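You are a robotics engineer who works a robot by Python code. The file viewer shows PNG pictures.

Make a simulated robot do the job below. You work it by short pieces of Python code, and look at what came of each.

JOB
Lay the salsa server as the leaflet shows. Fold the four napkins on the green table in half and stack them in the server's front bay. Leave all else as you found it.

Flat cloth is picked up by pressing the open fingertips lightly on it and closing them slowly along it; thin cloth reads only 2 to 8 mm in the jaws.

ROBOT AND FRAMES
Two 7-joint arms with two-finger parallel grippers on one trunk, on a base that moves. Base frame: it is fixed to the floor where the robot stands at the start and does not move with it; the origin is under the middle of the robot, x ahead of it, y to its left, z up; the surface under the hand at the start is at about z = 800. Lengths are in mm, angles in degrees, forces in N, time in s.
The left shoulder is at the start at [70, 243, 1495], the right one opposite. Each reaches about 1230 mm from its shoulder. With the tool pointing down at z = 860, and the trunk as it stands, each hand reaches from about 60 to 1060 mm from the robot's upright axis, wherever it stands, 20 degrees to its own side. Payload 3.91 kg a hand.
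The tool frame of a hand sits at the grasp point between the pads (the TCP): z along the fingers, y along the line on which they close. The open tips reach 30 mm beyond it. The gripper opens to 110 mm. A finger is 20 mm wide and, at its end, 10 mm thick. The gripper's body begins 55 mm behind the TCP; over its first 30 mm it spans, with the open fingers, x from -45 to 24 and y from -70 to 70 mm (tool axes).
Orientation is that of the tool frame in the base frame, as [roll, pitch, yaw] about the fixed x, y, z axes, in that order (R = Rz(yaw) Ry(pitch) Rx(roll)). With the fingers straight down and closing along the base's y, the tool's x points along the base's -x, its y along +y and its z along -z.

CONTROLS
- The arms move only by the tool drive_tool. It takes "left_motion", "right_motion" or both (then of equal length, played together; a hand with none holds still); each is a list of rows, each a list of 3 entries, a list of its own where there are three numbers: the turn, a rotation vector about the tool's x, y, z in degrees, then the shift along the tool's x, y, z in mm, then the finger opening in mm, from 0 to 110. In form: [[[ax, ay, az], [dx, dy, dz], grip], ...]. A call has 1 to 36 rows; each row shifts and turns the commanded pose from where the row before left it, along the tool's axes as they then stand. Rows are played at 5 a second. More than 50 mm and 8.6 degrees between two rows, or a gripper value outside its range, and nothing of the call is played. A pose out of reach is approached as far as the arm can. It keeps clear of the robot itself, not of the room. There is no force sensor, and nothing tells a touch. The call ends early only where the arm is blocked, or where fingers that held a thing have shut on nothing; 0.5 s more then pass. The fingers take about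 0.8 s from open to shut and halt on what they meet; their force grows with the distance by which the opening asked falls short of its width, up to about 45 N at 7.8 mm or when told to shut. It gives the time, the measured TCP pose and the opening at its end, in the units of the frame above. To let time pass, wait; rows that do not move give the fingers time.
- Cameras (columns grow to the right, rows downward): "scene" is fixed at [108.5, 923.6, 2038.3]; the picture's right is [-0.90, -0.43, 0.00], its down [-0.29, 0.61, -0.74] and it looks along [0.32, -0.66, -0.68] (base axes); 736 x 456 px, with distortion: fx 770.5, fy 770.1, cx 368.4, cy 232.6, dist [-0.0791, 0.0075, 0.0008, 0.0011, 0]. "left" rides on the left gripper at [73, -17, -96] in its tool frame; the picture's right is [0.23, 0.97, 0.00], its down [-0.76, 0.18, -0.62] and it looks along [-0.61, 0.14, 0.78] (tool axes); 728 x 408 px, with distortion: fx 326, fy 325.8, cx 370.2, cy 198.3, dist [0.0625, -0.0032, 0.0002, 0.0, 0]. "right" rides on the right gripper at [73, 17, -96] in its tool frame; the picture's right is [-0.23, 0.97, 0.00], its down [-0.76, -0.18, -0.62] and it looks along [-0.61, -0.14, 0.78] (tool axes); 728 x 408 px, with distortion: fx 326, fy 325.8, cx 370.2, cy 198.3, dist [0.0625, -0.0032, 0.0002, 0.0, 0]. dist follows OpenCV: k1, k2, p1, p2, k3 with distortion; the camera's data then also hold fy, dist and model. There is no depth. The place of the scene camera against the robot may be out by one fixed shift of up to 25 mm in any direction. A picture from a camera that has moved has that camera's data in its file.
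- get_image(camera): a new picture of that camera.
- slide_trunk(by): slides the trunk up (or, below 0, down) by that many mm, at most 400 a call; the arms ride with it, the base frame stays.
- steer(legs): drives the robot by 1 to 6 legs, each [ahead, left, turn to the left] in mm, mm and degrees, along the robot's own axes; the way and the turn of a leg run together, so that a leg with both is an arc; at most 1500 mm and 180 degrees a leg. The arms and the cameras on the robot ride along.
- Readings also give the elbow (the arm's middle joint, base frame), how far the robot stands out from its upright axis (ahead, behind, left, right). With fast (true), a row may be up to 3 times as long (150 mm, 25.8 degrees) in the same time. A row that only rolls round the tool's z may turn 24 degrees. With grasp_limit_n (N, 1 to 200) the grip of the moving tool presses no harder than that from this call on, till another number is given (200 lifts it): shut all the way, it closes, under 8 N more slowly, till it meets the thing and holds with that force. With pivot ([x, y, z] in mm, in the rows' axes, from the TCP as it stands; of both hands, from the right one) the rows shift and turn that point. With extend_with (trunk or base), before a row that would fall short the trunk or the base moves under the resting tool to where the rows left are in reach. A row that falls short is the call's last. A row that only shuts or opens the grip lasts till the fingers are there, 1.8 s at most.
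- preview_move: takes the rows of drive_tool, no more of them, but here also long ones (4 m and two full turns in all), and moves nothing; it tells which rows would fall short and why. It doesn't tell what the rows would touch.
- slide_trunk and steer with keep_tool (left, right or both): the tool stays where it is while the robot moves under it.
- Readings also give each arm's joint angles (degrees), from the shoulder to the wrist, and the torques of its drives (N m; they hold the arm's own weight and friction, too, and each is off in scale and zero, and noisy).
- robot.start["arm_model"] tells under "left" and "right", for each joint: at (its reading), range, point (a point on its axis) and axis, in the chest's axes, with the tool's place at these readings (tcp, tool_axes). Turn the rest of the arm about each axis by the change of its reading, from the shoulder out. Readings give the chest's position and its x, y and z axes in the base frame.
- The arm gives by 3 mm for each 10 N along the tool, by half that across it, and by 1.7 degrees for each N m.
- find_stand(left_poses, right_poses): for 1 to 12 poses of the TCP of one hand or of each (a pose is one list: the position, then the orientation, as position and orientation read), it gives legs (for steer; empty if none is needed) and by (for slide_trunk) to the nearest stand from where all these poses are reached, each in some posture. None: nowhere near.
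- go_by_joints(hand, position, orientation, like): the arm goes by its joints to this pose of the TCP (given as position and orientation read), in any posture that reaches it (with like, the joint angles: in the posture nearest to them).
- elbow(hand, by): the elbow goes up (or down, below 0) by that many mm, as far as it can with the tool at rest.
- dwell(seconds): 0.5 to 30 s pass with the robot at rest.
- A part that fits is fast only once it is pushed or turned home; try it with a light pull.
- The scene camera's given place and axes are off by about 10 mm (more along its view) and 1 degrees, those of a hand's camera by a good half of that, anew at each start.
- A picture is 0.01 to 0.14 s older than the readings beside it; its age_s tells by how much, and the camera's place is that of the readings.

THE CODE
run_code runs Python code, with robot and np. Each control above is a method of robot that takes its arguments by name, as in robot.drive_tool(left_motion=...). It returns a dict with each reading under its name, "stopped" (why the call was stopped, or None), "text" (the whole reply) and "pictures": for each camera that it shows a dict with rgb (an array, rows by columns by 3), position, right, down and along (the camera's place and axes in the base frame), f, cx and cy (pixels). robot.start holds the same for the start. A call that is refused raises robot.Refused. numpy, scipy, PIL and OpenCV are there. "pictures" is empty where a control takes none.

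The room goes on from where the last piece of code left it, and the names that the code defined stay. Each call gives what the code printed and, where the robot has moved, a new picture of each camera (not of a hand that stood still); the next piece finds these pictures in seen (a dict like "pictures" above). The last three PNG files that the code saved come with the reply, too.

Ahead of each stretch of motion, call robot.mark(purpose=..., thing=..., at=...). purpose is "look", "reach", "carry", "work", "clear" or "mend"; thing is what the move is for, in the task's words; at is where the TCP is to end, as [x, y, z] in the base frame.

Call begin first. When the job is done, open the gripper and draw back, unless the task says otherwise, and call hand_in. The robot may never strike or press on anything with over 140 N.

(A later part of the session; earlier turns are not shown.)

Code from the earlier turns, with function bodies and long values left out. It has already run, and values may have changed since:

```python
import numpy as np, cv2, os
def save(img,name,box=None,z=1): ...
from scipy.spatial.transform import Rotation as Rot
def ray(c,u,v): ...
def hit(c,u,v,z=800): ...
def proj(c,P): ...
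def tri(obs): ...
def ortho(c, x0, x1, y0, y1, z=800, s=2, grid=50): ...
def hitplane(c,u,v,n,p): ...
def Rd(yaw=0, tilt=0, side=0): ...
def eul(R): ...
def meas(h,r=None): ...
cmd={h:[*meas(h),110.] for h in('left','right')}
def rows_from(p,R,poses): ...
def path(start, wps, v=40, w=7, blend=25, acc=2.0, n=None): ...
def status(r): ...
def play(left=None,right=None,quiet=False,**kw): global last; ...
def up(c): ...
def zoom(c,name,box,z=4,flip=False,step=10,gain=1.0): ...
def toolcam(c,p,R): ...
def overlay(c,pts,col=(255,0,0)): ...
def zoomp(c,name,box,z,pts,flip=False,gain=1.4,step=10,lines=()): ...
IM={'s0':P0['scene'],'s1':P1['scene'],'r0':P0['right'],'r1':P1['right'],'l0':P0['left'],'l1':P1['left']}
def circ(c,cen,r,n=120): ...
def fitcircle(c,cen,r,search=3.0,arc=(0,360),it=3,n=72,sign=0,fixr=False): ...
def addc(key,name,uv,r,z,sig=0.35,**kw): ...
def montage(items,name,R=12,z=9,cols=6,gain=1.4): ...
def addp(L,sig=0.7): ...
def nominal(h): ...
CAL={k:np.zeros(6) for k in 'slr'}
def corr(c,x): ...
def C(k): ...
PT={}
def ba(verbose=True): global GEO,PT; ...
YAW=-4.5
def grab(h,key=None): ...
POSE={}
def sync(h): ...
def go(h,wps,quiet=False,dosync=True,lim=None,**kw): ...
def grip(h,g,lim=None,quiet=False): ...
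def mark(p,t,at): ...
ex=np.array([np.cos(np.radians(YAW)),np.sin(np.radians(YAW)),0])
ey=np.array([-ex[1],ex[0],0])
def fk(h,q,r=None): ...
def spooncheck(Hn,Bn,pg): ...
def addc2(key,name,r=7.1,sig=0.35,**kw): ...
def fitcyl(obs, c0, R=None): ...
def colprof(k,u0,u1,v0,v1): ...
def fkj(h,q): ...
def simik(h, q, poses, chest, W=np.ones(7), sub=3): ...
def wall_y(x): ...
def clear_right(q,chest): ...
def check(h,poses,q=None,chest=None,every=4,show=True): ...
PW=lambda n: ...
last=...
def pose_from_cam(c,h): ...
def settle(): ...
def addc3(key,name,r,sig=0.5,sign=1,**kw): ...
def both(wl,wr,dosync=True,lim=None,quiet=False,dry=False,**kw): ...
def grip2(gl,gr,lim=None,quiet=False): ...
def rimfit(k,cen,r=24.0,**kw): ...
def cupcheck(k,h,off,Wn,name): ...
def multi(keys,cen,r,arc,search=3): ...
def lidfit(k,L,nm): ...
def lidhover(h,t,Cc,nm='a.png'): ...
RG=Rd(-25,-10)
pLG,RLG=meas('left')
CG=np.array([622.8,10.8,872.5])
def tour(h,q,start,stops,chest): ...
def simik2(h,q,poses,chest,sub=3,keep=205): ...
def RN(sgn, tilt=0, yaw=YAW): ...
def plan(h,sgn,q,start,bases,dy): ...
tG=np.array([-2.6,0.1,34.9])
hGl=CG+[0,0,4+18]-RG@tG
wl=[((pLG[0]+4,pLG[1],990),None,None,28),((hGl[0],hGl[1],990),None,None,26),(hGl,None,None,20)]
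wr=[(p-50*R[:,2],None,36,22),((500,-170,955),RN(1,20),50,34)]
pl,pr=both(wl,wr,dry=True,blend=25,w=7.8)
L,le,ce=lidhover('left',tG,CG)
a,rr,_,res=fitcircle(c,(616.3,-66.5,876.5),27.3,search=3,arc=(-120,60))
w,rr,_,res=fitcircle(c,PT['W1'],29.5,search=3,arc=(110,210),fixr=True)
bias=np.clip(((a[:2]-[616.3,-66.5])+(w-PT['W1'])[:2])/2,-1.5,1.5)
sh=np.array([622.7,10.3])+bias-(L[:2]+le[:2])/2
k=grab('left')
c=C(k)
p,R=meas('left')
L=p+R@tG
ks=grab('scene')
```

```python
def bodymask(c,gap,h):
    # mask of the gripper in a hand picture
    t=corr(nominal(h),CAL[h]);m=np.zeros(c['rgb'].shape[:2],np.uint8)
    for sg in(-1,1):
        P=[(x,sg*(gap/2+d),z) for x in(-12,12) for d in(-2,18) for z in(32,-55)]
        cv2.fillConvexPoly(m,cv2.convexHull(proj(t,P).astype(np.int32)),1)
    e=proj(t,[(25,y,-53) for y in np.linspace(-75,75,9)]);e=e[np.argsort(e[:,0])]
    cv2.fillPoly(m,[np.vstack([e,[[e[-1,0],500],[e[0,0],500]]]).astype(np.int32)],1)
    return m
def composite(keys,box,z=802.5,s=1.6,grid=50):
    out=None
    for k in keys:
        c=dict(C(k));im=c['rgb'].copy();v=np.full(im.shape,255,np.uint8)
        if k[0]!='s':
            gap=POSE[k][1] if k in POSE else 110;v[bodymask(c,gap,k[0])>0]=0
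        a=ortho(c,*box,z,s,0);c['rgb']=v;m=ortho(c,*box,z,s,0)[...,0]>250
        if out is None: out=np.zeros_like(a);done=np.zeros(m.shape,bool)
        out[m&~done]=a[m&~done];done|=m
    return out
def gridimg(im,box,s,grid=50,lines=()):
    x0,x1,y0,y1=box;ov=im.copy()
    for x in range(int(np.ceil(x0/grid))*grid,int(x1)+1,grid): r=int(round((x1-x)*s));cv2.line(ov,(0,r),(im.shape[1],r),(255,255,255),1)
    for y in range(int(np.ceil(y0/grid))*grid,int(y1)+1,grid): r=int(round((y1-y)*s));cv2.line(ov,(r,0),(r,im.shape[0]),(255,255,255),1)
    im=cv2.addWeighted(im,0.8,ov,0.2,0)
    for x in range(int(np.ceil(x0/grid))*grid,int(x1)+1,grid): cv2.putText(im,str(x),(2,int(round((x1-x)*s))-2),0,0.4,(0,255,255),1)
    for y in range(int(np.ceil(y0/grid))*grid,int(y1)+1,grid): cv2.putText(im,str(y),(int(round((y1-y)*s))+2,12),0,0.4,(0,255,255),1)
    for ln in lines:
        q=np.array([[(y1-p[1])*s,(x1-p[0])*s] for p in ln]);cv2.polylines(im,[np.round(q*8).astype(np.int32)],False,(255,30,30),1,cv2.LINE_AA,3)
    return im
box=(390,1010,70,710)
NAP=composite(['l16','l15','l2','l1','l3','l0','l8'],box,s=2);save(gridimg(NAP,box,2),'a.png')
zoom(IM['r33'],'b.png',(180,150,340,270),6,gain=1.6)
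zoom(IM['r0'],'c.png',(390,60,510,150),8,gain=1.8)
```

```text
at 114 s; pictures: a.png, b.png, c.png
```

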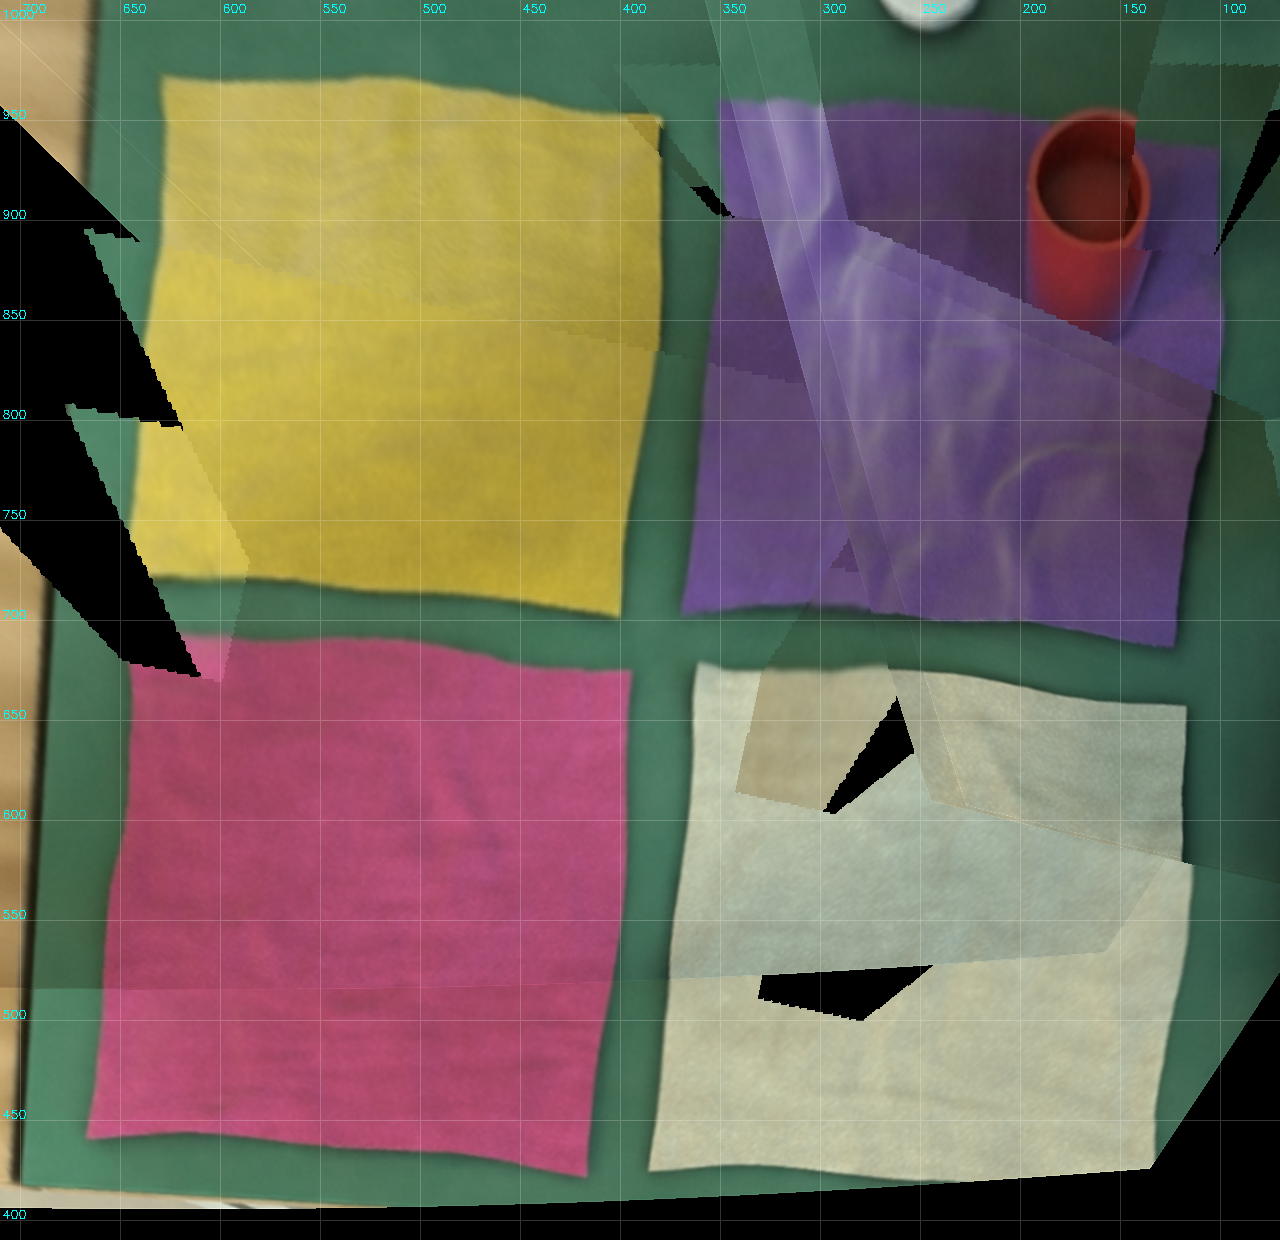

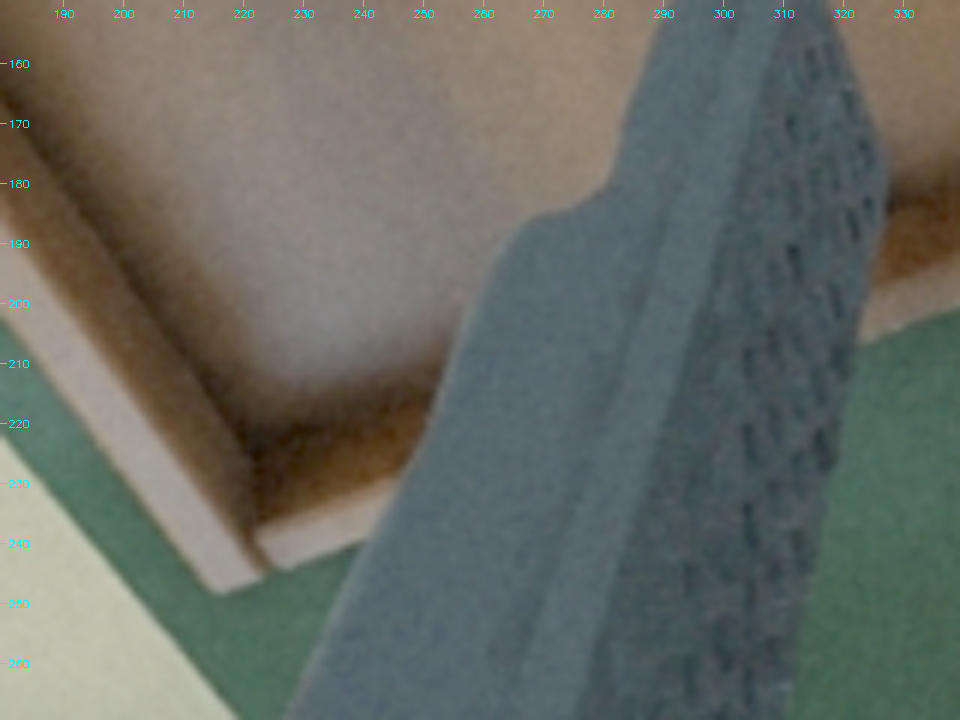

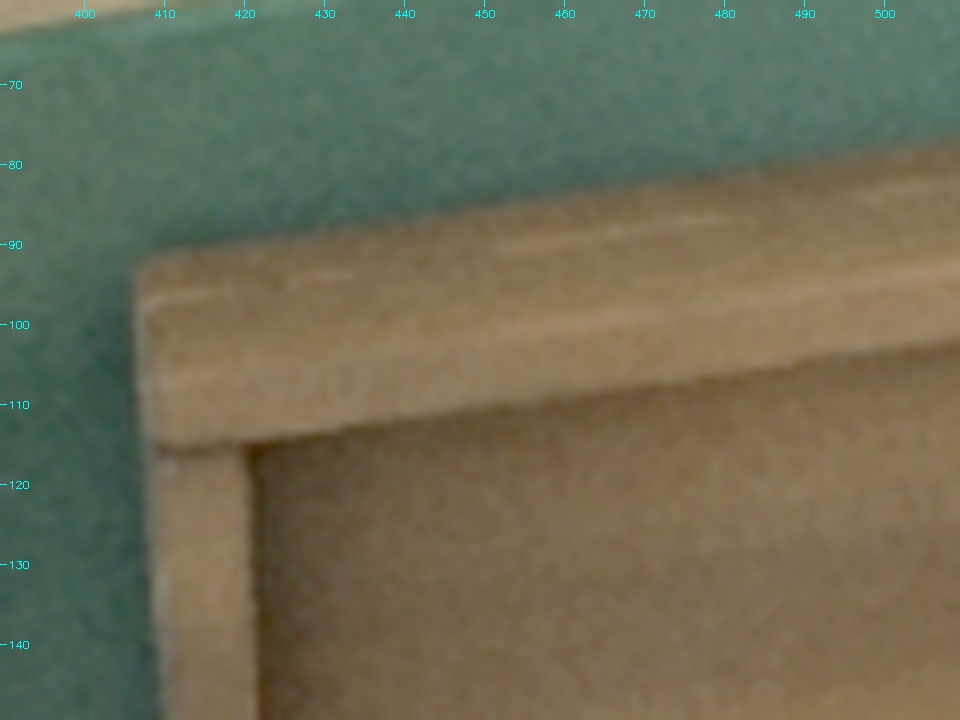

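```python
O=np.r_[PT['W1'][:2],0]
def uv_(P): P=np.array(P)-O;return np.array([P@ex,P@ey,P[2]])
def B(u,v,z): return O+u*ex+v*ey+[0,0,z]
r33,r0,s1=C('r33'),C('r0'),C('s1')
a,e=tri([(r33,221.5,237.5),(r0,420.5,115)]);print('inner top',a,uv_(a),e)
b,e=tri([(r33,215.5,248.5),(r0,406.8,107.5),(s1,483.5,280.7)]);print('outer top',b,uv_(b),e)
print('floor corner',uv_(hitplane(r33,221,222,ey,a)),uv_(hitplane(r33,201,195,ex,a)),uv_(hitplane(r33,248,217,ey,a)),uv_(hitplane(r33,330,182,ey,a)))
print('block',uv_(PT['Smr']),uv_(hit(C('l15'),432,28.5,841.4)),'left wall',uv_(hit(C('l15'),413.5,26,a[2])),uv_(hit(C('l15'),427,26,a[2])))
print('beige NR',hit(C('s3'),404.5,418,802.5),hit(C('s3'),297.5,364,802.5))
NAPK={'beige':[(679,361.5),(657,117),(410,134),(424.5,386)],'purple':[(961,350.5),(935.5,100.5),(686.5,123),(703.5,369.5)],'pink':[(693.5,646),(674.5,394.5),(421.5,416.5),(440.5,666.5)],'yellow':[(972,628.5),(952,379.5),(701.5,400),(722,649)]}
zoom(IM['s3'],'a.png',(200,350,420,456),6,gain=1.2)
```

```text
inner top [ 393.1 -240.4  828.7] [-209.4 -268.3  828.7] [0.0, 0.0]
outer top [ 384.7 -248.5  827.7] [-217.2 -277.   827.7] [0.9, 1.2, 0.4]
floor corner [-210.5 -268.3  807.9] [-209.4 -237.5  813. ] [-188.8 -268.3  815.3] [-118.  -268.3  810.4]
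block [ -48.  -276.7  841.4] [-46.7  43.5 841.4] left wall [-48.6  35.5 828.7] [-47.6  43.3 828.7]
beige NR [404.2 139.9 802.5] [652.4 116.5 802.5]
at 114 s; pictures: a.png
```

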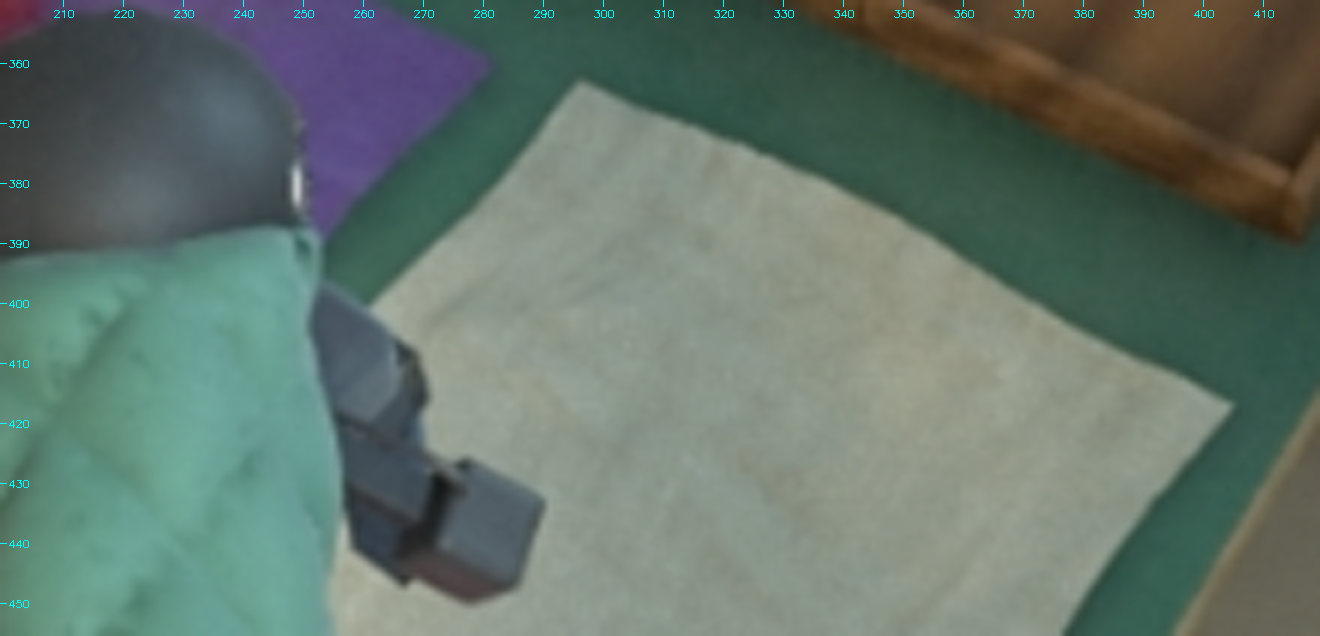

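```python
NAPK['beige'][2]=(404.5,138)
def pinch_pts(n,half=100):
    c=np.array(NAPK[n]);m=c.mean(0);Lm=(c[0]+c[3])/2;Rm=(c[1]+c[2])/2;d=(Lm-Rm)/np.linalg.norm(Lm-Rm)
    return np.r_[m+half*d,0],np.r_[m-half*d,0],np.degrees(np.arctan2(-d[0],d[1]))
for n in NAPK: print(n,pinch_pts(n))
PL,PR,yw=pinch_pts('beige')
p,R=meas('left');S=np.array([0,100,0]);Z=lambda z:np.array([0,0,z])
wl=[(p-50*R[:,2],None,36,24),((600,120,975),Rd(-50,-3),52,36),(PL-S+Z(925),RN(1,0),52,36)]
wr=[((505,-100,955),None,52,20),(PR-S+Z(925),RN(1,0),52,30)]
cmd['left'][2]=36
pl,pr=both(wl,wr,dry=True,blend=30)
cmd['left'][2]=0
print([round(np.linalg.norm(a[0]-b[0])) for a,b in zip(pl,pr)])
qL=check('left',pl,show=False)
def tourL(q,start,chest):
    st=[]
    for n in NAPK:
        a,b,_=pinch_pts(n)
        st+=[(n,[(a+Z(900),RN(1,0)),(a+Z(831),RN(1,0))]),('lift',[(a+Z(985),RN(1,25)),(B(-110,-16,985),RN(1,35))]),('bay',[(B(-190,-16,845),RN(1,40))]),('up',[(B(-200,20,950),RN(1,20))])]
    tour('left',q,start,st,chest)
tourL(qL,(pl[-1][0]+S,pl[-1][1],0),np.array([40,380,1495.]))
```

```text
beige (array([549.7, 350.3,   0. ]), array([532.8, 151. ,   0. ]), np.float64(-4.874344083953137))
purple (array([830.2, 335.5,   0. ]), array([813.1, 136.2,   0. ]), np.float64(-4.892546235077252))
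pink (array([565.1, 630.6,   0. ]), array([549.9, 431.2,   0. ]), np.float64(-4.33317456445423))
yellow (array([845. , 613.9,   0. ]), array([828.8, 414.6,   0. ]), np.float64(-4.649364545800058))
3 [628.3  27.7 962.6] elbow [ 502.   493.2 1132.1] q [  46.7    1.5  -76.6   85.4   52.5 -101.3   47.6] 
7 [594.  135.5 968.9] elbow [ 502.6  621.  1147.8] q [ 48.3  15.1 -81.8 102.7  51.6 -96.7  27.9] 
11 [564.2 212.8 939.4] elbow [ 490.8  704.9 1170.8] q [ 49.8  24.4 -88.3 110.   51.1 -89.2   3.9] 
14 [549.7 250.3 925. ] elbow [ 482.   742.9 1185.1] q [ 50.7  28.7 -91.6 112.9  50.4 -85.1  -8.1] 
3 [ 502.5 -132.3  954.8] elbow [ 22.6 106.7 964.1] q [-12.2  -9.9  27.2 129.6   5.  -96.3  66.7] [280.  284.1]
7 [511.5 -64.4 947.9] elbow [ 27.9 144.6 970.2] q [-11.9 -13.5  20.2 129.5  -3.5 -99.2  69.7] [348.1 349.8]
11 [526.7  18.1 931.5] elbow [ 54.5 180.7 976.3] q [  -9.4  -17.    12.2  124.9  -14.2 -107.2   74. ] [389.6 429.9]
14 [532.8  51.  925. ] elbow [ 66.1 195.1 979.8] q [  -8.2  -18.4    9.6  122.4  -17.7 -110.2   75.7] [389.6 458. ]
min wall,sill [245.5 253.4]
every row is in reach
[221, 213, 204, 204, 210, 216, 220, 217, 212, 207, 202, 198, 198, 199, 200]
beige    [549.7 350.3 831. ] elbow [ 465.  829. 1151.] q [ 46.  26. -94. 104.  46. -78. -11.] 
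lift     [512.    3.3 985. ] elbow [ 501.  501. 1150.] q [ 49.  -9. -98.  94.  16. -98.   8.] 
bay      [432.3   9.6 845. ] elbow [ 440.  490. 1093.] q [  41.  -10. -110.   87.    4.  -93.   17.] 
up       [425.1  46.3 950. ] elbow [ 466.  538. 1103.] q [  43.   -5.  -97.  101.   24. -100.    9.] 
purple   [830.2 335.5 831. ] elbow [ 527.  712. 1172.] q [ 52.  14. -82.  67.  56. -75. -39.] 
lift     [512.    3.3 985. ] elbow [ 486.  504. 1132.] q [ 47.  -9. -96.  94.  13. -99.   5.] 
bay      [432.3   9.6 845. ] elbow [ 425.  497. 1079.] q [  39.   -9. -107.   87.    1.  -93.   14.] 
up       [425.1  46.3 950. ] elbow [ 446.  541. 1086.] q [  40.   -5.  -95.  101.   21. -101.    6.] 
pink     [565.1 630.6 831. ] elbow [ 340. 1031. 1233.] q [ 41.  53. -87. 110.  48. -68. -29.] 
lift     [512.    3.3 985. ] elbow [ 449.  507. 1096.] q [  41.   -8.  -91.   94.    6. -100.   -1.] 
bay      [432.3   9.6 845. ] elbow [ 389.  509. 1050.] q [  33.   -8. -102.   87.   -5.  -93.    8.] 
up       [425.1  46.3 950. ] elbow [ 403.  543. 1052.] q [  34.   -4.  -90.  101.   15. -103.   -1.] 
yellow   [845.  613.9 831. ] elbow [ 445.  888. 1173.] q [ 45.  33. -69.  74.  56. -75. -56.] 
lift     [512.    3.3 985. ] elbow [ 416.  506. 1070.] q [  36.   -8.  -87.   94.    1. -100.   -7.] 
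bay      [432.3   9.6 845. ] elbow [ 356.  516. 1029.] q [ 29.  -7. -97.  87. -10. -92.   3.] 
up       [425.1  46.3 950. ] elbow [ 364.  541. 1029.] q [  29.   -5.  -85.  101.    9. -104.   -6.]
at 114 s; pictures: scene
```

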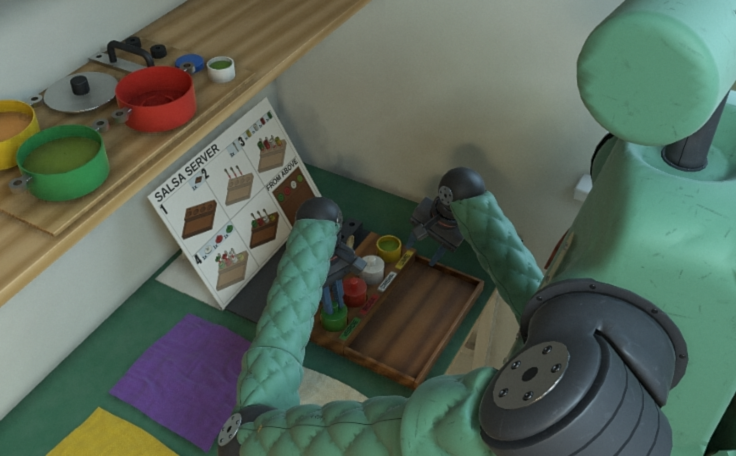

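```python
mark('clear','green lid',p-50*R[:,2])
grip('left',36,quiet=True)
mark('reach','beige napkin',PR+Z(831))
play(left=pl,right=pr)
if not last['stopped']:
    r=robot.steer(legs=[[0,100,0]]);last=r;print(r['text'])
```

```text
t 119.6 stopped None
left [549.7 250.1 924.7] err [-0.  -0.2 -0.3] rot 0.1 gap 51.1 elbow [484.0, 742.0, 1183.0] j [51.0, 28.3, -91.5, 112.5, 50.2, -85.2, -7.9]
right [532.4  51.  924.5] err [-0.4  0.  -0.5] rot 0.3 gap 52.3 elbow [53.0, 103.0, 959.0] j [-8.8, -7.4, 2.7, 122.2, -7.4, -112.1, 87.7]
out [580.0, 270.0, 540.0, 320.0] trunk [-940.0, 0.0] base [28.5, 279.8, -0.3]
t: 122.2
left_position: [549.8, 351.2, 924.3]
left_orientation: [180.0, 0.2, 85.7]
left_finger_gap: 51.1
left_joint angles: [51.0, 28.3, -91.5, 112.4, 50.1, -85.1, -7.9]
left_joint torques: [34.97, 0.35, 13.11, 9.61, -0.02, -0.2, 0.06]
left_elbow: [483.0, 842.0, 1183.0]
right_position: [533.1, 152.0, 924.5]
right_orientation: [-179.8, 0.2, 85.5]
right_finger_gap: 52.3
right_joint angles: [-8.7, -4.4, 0.8, 122.0, -4.7, -112.9, 91.0]
right_joint torques: [8.01, -2.6, -1.12, 23.41, -0.22, 0.3, 0.07]
right_elbow: [54.0, 176.0, 956.0]
trunk travel left (down, up): [-940.0, 0.0]
robot x, y, heading: [26.7, 375.2, -0.3]
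stands out: [580.0, 270.0, 540.0, 310.0]
chest position: [38.8, 379.8, 1494.1]
chest axes: [[1.0, -0.0024, -0.0062], [0.0024, 1.0, -0.002], [0.0062, 0.002, 1.0]]
at 122 s; pictures: scene, right, left
```

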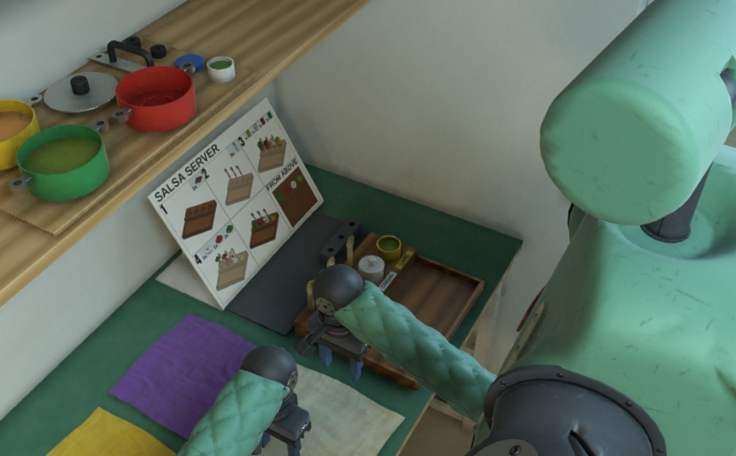

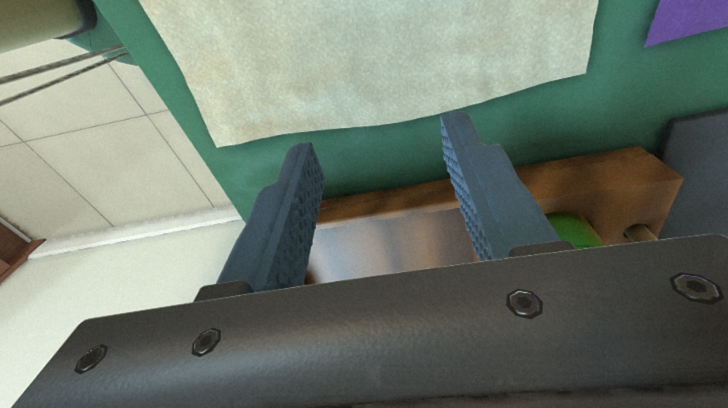

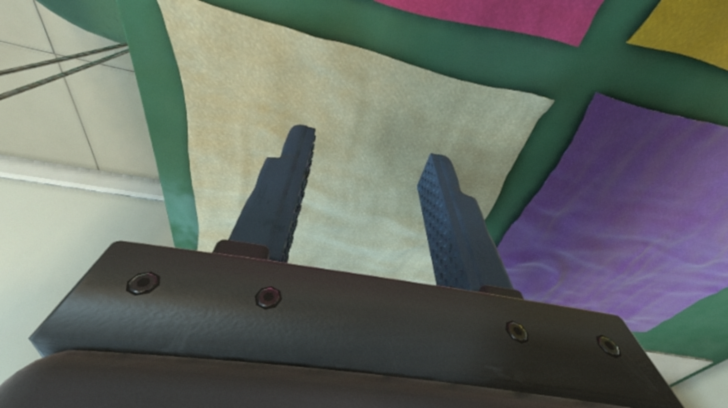

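```python
settle()
kr=grab('right');kl=grab('left')
box=(380,720,80,420)
im=composite([kr,kl],box,s=3);c=NAPK['beige'];save(gridimg(im,box,3,lines=[c+c[:1],[PL,PR]]),'a.png')
print(hit(C(kr),217,148,802.5),hit(C(kr),586,73,802.5),hit(C(kl),555,100,802.5))
```

```text
left settled by [ 0.7 -0.2  0.2]
right settled by [-0.3  0.1 -0.3]
picture r34
picture l17
[404.  136.2 802.5] [657.  114.5 802.5] [678.9 360.8 802.5]
at 122 s; pictures: a.png
```

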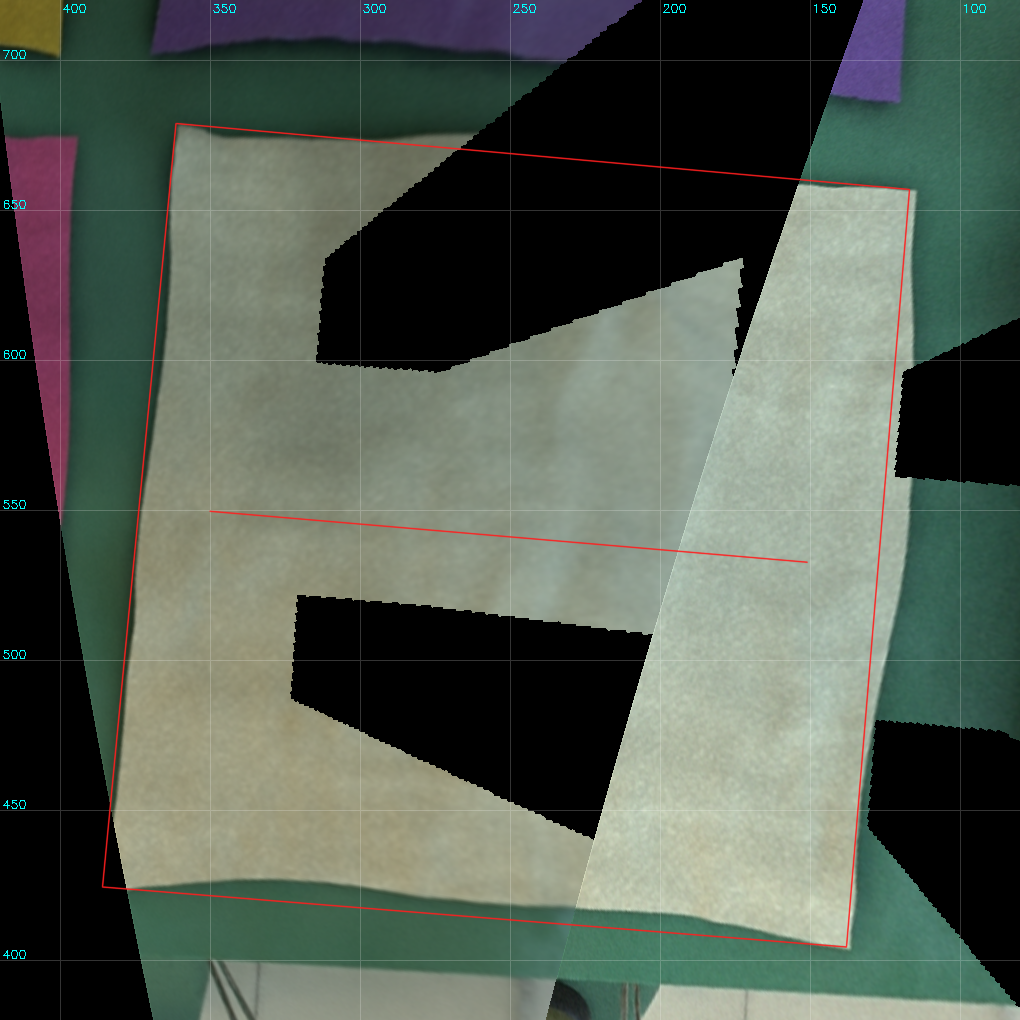

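```python
PL,PR,yw=pinch_pts('beige');PL=PL+[2.5,-1.5,0];PR=PR+[2.5,-1.5,0]
RP=RN(1,0,yw)
mark('reach','beige napkin',PR+Z(831))
both([(PL+Z(842),RP,52,28),(PL+Z(831),RP,52,5)],[(PR+Z(842),RP,52,28),(PR+Z(831),RP,52,5)],blend=3)
print(last['left_joint torques'],last['right_joint torques'])
kr=grab('right');kl=grab('left')
zoom(IM[kr],'a.png',(250,70,520,220),4,True);zoom(IM[kl],'b.png',(250,70,520,220),4,True)
```

```text
t 124.2 stopped None
left [551.5 347.2 831.1] err [-0.7 -1.6  0.1] rot 0.1 gap 51.1 elbow [463.0, 825.0, 1149.0] j [46.6, 26.4, -93.8, 103.5, 45.8, -78.4, -11.5]
right [535.4 148.1 831.3] err [ 0.1 -1.4  0.3] rot 0.2 gap 52.3 elbow [34.0, 175.0, 958.0] j [-10.8, -4.5, 1.7, 112.9, -4.1, -101.5, 91.5]
out [580.0, 270.0, 520.0, 320.0] trunk [-940.0, 0.0] base [26.7, 374.9, -0.4]
[33.9, 1.93, 12.21, 9.2, -0.17, -0.31, -0.01] [6.84, -3.65, -1.33, 23.23, -0.28, 0.08, 0.08]
picture r35
picture l18
at 124 s; pictures: scene, right, left, a.png, b.png
```

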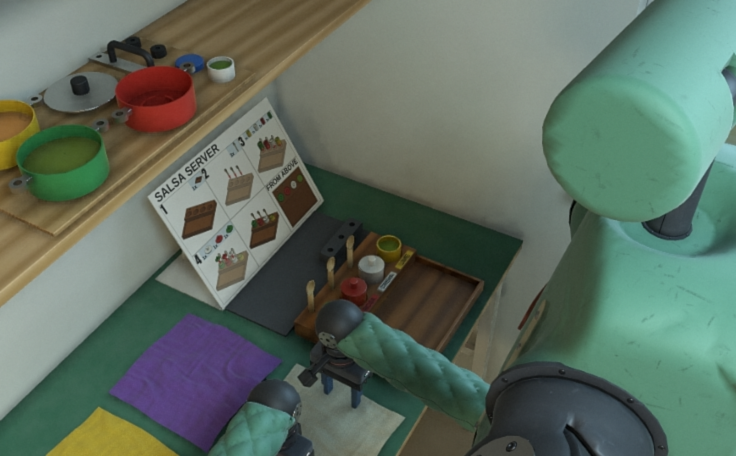

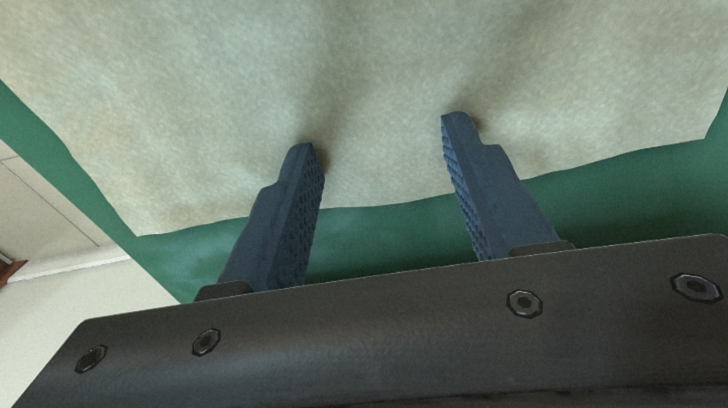

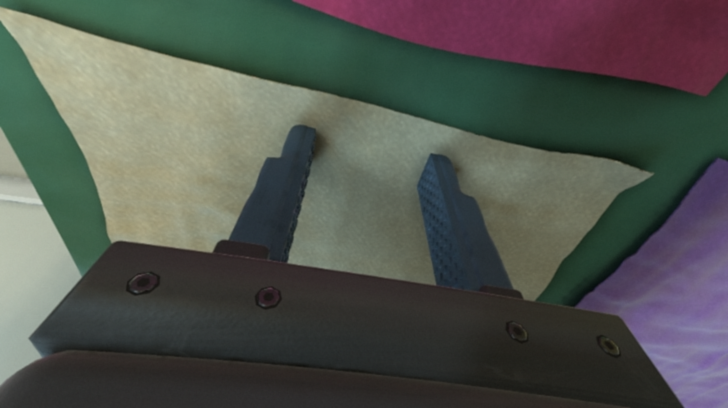

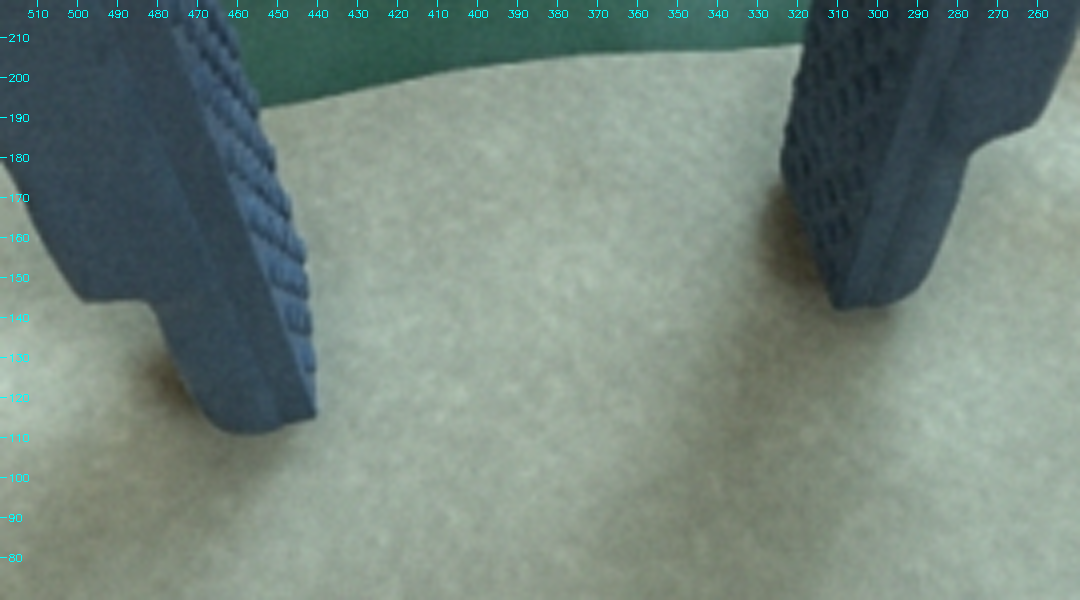

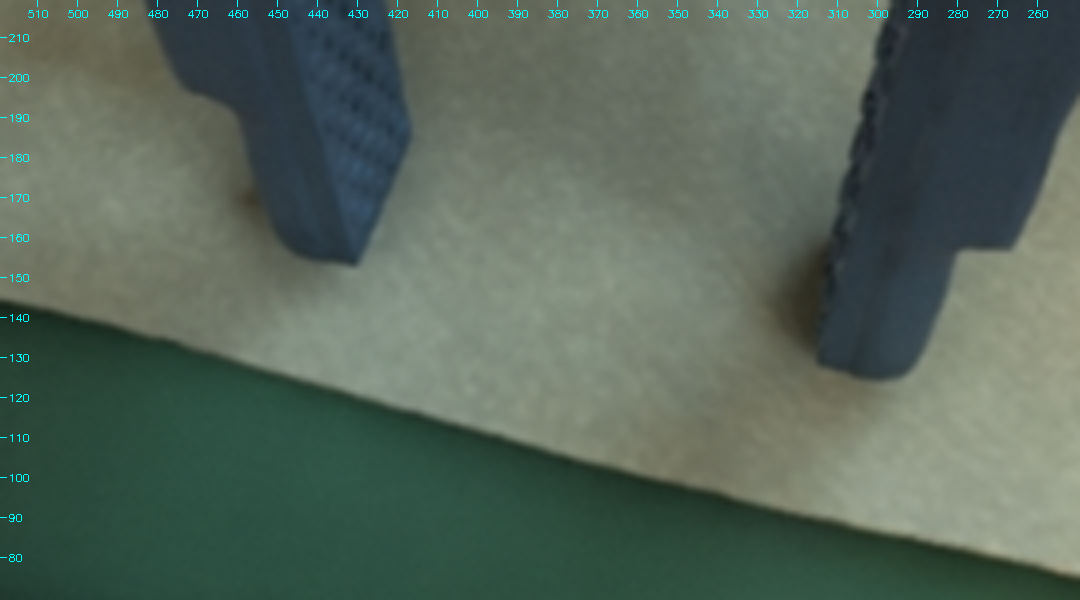

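```python
play(left=[(cmd['left'][0]-Z(2),cmd['left'][1],52)],right=[(cmd['right'][0]-Z(2),cmd['right'][1],52)])
print(last['left_joint torques'],last['right_joint torques'])
```

```text
t 124.6 stopped None
left [551.5 347.1 831. ] err [-0.7 -1.7  2. ] rot 0.2 gap 51.1 elbow [463.0, 825.0, 1149.0] j [46.6, 26.3, -93.8, 103.5, 45.8, -78.4, -11.5]
right [535.5 148.1 831.1] err [ 0.2 -1.4  2.1] rot 0.1 gap 52.3 elbow [34.0, 175.0, 958.0] j [-10.8, -4.5, 1.7, 112.8, -4.1, -101.5, 91.5]
out [580.0, 270.0, 520.0, 320.0] trunk [-940.0, 0.0] base [26.7, 374.9, -0.4]
[31.72, 1.86, 10.83, 7.78, -0.39, 0.05, -0.02] [5.88, -3.71, -1.32, 20.74, -0.21, 0.31, 0.05]
at 125 s; pictures: scene
```

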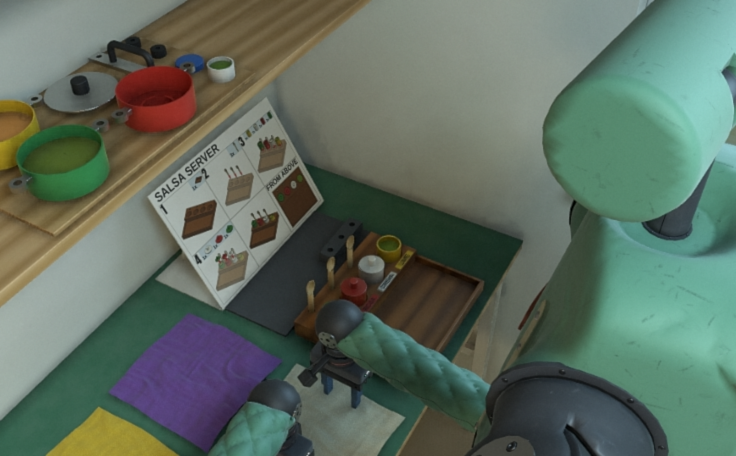

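```python
def pinch():
    gs=[46,40,34,28,22,16,10,0,0]
    return play(left=[(cmd['left'][0],cmd['left'][1],g) for g in gs],right=[(cmd['right'][0],cmd['right'][1],g) for g in gs],grasp_limit_n=25)
mark('work','beige napkin',PR+Z(831))
pinch()
kr=grab('right');kl=grab('left');ks=grab('scene')
zoom(IM[ks],'a.png',(200,320,440,456),5,gain=1.2,step=20)
```

```text
t 129.7 stopped None
left [552.  347.4 831.1] err [-0.2 -1.4  2.1] rot 0.4 gap 1.9 elbow [463.0, 825.0, 1149.0] j [46.5, 26.4, -93.7, 103.5, 45.6, -78.3, -11.5]
right [535.8 148.4 831.1] err [ 0.5 -1.1  2.1] rot 0.2 gap 2.2 elbow [35.0, 176.0, 958.0] j [-10.7, -4.6, 1.7, 112.7, -4.4, -101.6, 91.6]
out [580.0, 270.0, 530.0, 320.0] trunk [-940.0, 0.0] base [26.7, 374.9, -0.4]
picture r36
picture l19
picture s5
at 130 s; pictures: scene, right, left, a.png
```

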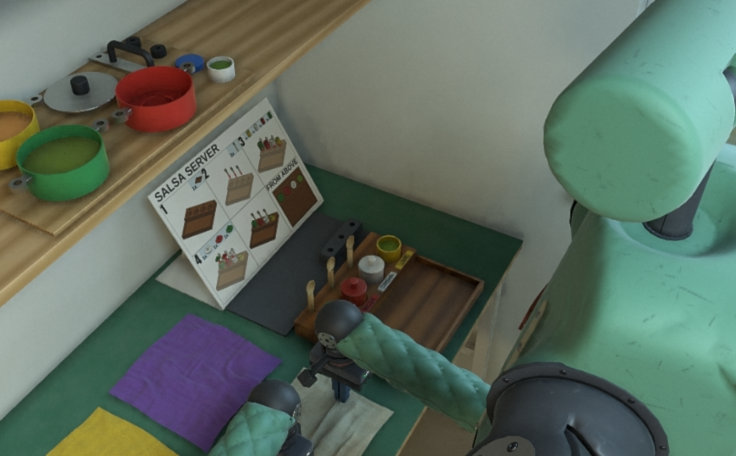

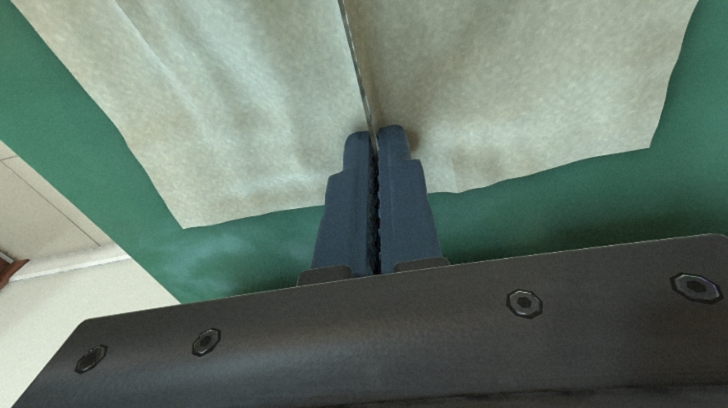

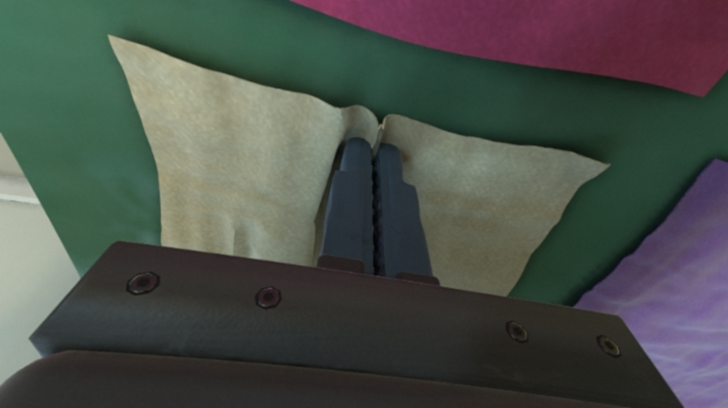

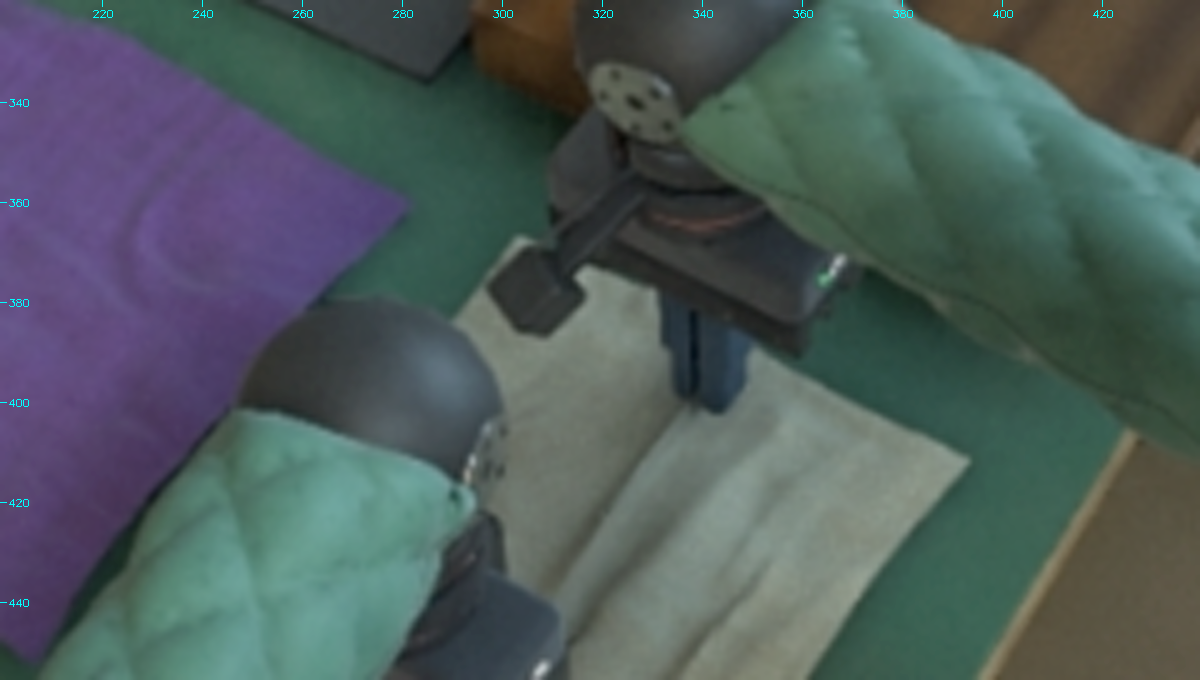

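```python
im=composite([kr,kl,ks],box,s=3);c=NAPK['beige'];save(gridimg(im,box,3,lines=[c+c[:1],[PL,PR]]),'a.png')
print(hit(C(kr),183,229,802.5),hit(C(kr),650,147,802.5),hit(C(kl),611,165,802.5),hit(C(kl),108,35,802.5))
zoom(IM[kr],'b.png',(300,0,460,230),4,True);zoom(IM[kl],'c.png',(290,80,450,270),5,True)
```

```text
[428.3 134.9 802.5] [639.8 116.7 802.5] [662.3 360.5 802.5] [455.  382.9 802.5]
at 130 s; pictures: a.png, b.png, c.png
```

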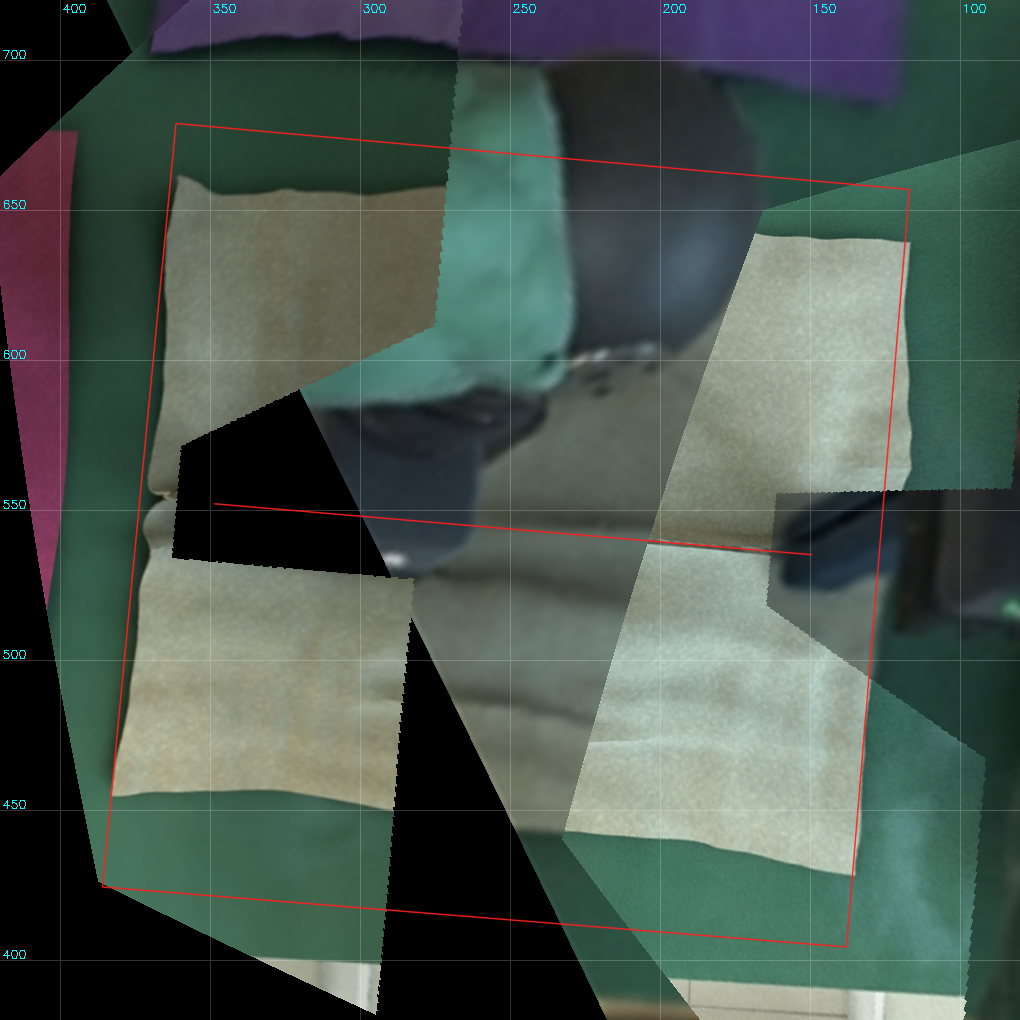

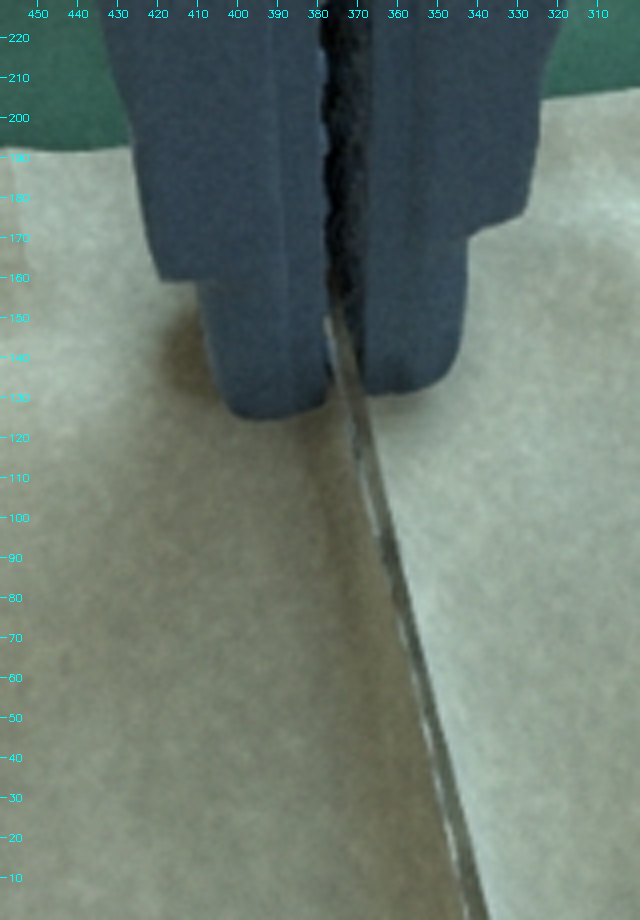

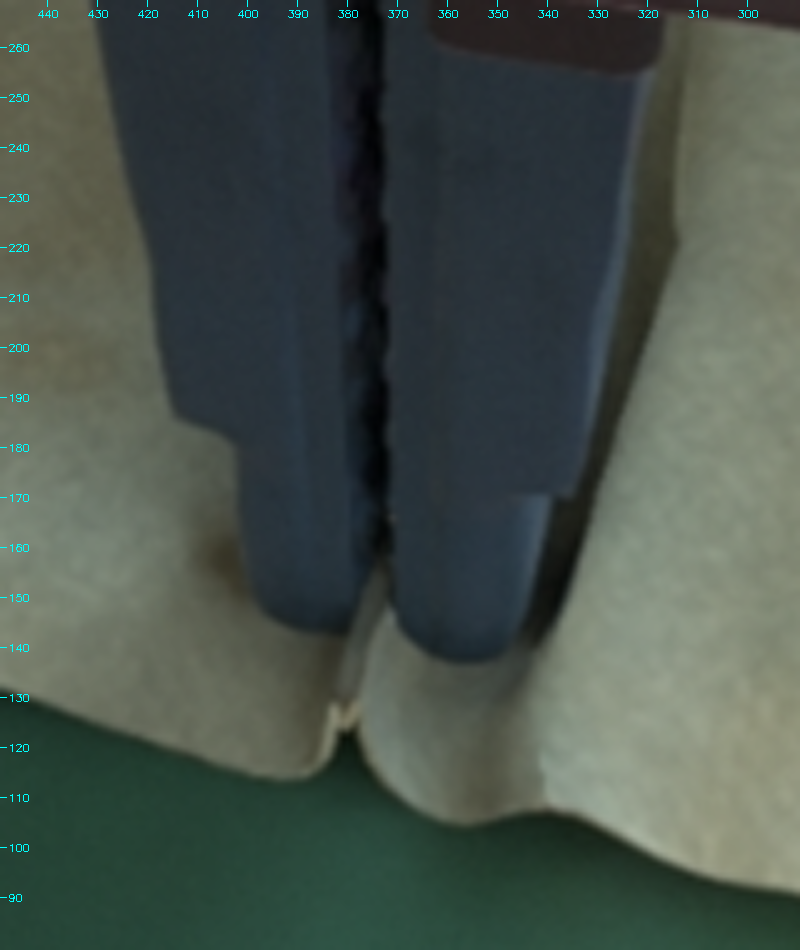

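```python
HALF=100.
def hands(mid,tilt,yaw=YAW,half=None,g=0):
    # mid = point midway between the two hands' finger tips
    R=RN(1,tilt,yaw);e=np.array([-np.sin(np.radians(yaw)),np.cos(np.radians(yaw)),0])*(half or HALF)
    return (mid+e-30*R[:,2],R,g),(mid-e-30*R[:,2],R,g)
def pair(wps,blend=25,dry=False,acc=2.0,lim=None,quiet=False,**kw):
    # wps: (mid,tilt,yaw,grip,vmax); both hands keep their spacing
    pL,RL_=cmd['left'][:2];pR_,RR_=cmd['right'][:2]
    tl=pL+30*RL_[:,2];tr_=pR_+30*RR_[:,2];mid=(tl+tr_)/2;rel=RL_.T@(tl-tr_)/2
    ps=path([mid,RL_,cmd['left'][2]],[(w[0],RN(1,w[1],w[2]),w[3],w[4]) for w in wps],blend=blend,acc=acc,**kw)
    dR=RL_.T@RR_;tgt=np.array([np.linalg.norm(rel),0,0]);pl=[];pr=[]
    for i,(m,R,g) in enumerate(ps):
        f=min(1,(i+1)/6);r_=rel*(1-f)+tgt*f;R2=R@Rot.from_rotvec(Rot.from_matrix(dR).as_rotvec()*(1-f)).as_matrix()
        pl.append((m+R@r_-30*R[:,2],R,g));pr.append((m-R@r_-30*R2[:,2],R2,g))
    if dry:
        check('left',pl,every=6);o=simik2('right',last['right_joint angles'],pr,last['chest position']);print('right end',o[-1],np.min([clear_right(x[0],np.array(last['chest position'])) for x in o],0))
        print(len(pl),robot.preview_move(left_motion=rows_from(*cmd['left'][:2],pl[:36]),right_motion=rows_from(*cmd['right'][:2],pr[:36]))['text']);return pl,pr
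    return play(left=pl,right=pr,quiet=quiet)
def tipmid(): return sum(cmd[h][0]+30*cmd[h][1][:,2] for h in('left','right'))/2
VB=-116.4
m=tipmid();print(m)
wps=[(np.r_[m[:2],880],8,yw,0,20),(np.r_[m[:2]+[-8,-15],955],22,yw,0,26),(B(-105,VB,955),32,YAW,0,34)]
pl,pr=pair(wps,dry=True,blend=25)
```

```text
[543.8 249.1 799. ]
5 [543.6 344.8 931.7] elbow [ 475.8  845.2 1178.4] q [ 49.8  28.6 -93.8 116.9  36.2 -85.5  -3.1] 
11 [520.4 204.2 982. ] elbow [ 510.6  705.  1153.4] q [ 50.3  13.1 -95.9 114.7  23.2 -96.3   5.6] 
17 [501.9  12.1 980.5] elbow [ 498.7  509.5 1145.7] q [ 49.   -7.7 -97.7  95.8  18.4 -98.    7.7] 
18 [501.1   3.8 980.4] elbow [ 497.   501.3 1146.3] q [ 49.   -8.6 -97.8  94.8  18.2 -97.9   7.8] 
right end (array([-22.4,  13.3,  34. , 124.7,  32.6, -79.8,  75.5]), array([ -68.2,  -11.3, 1000.3])) [216.3 203.5]
19 every row is in reach
at 130 s; pictures: scene
```

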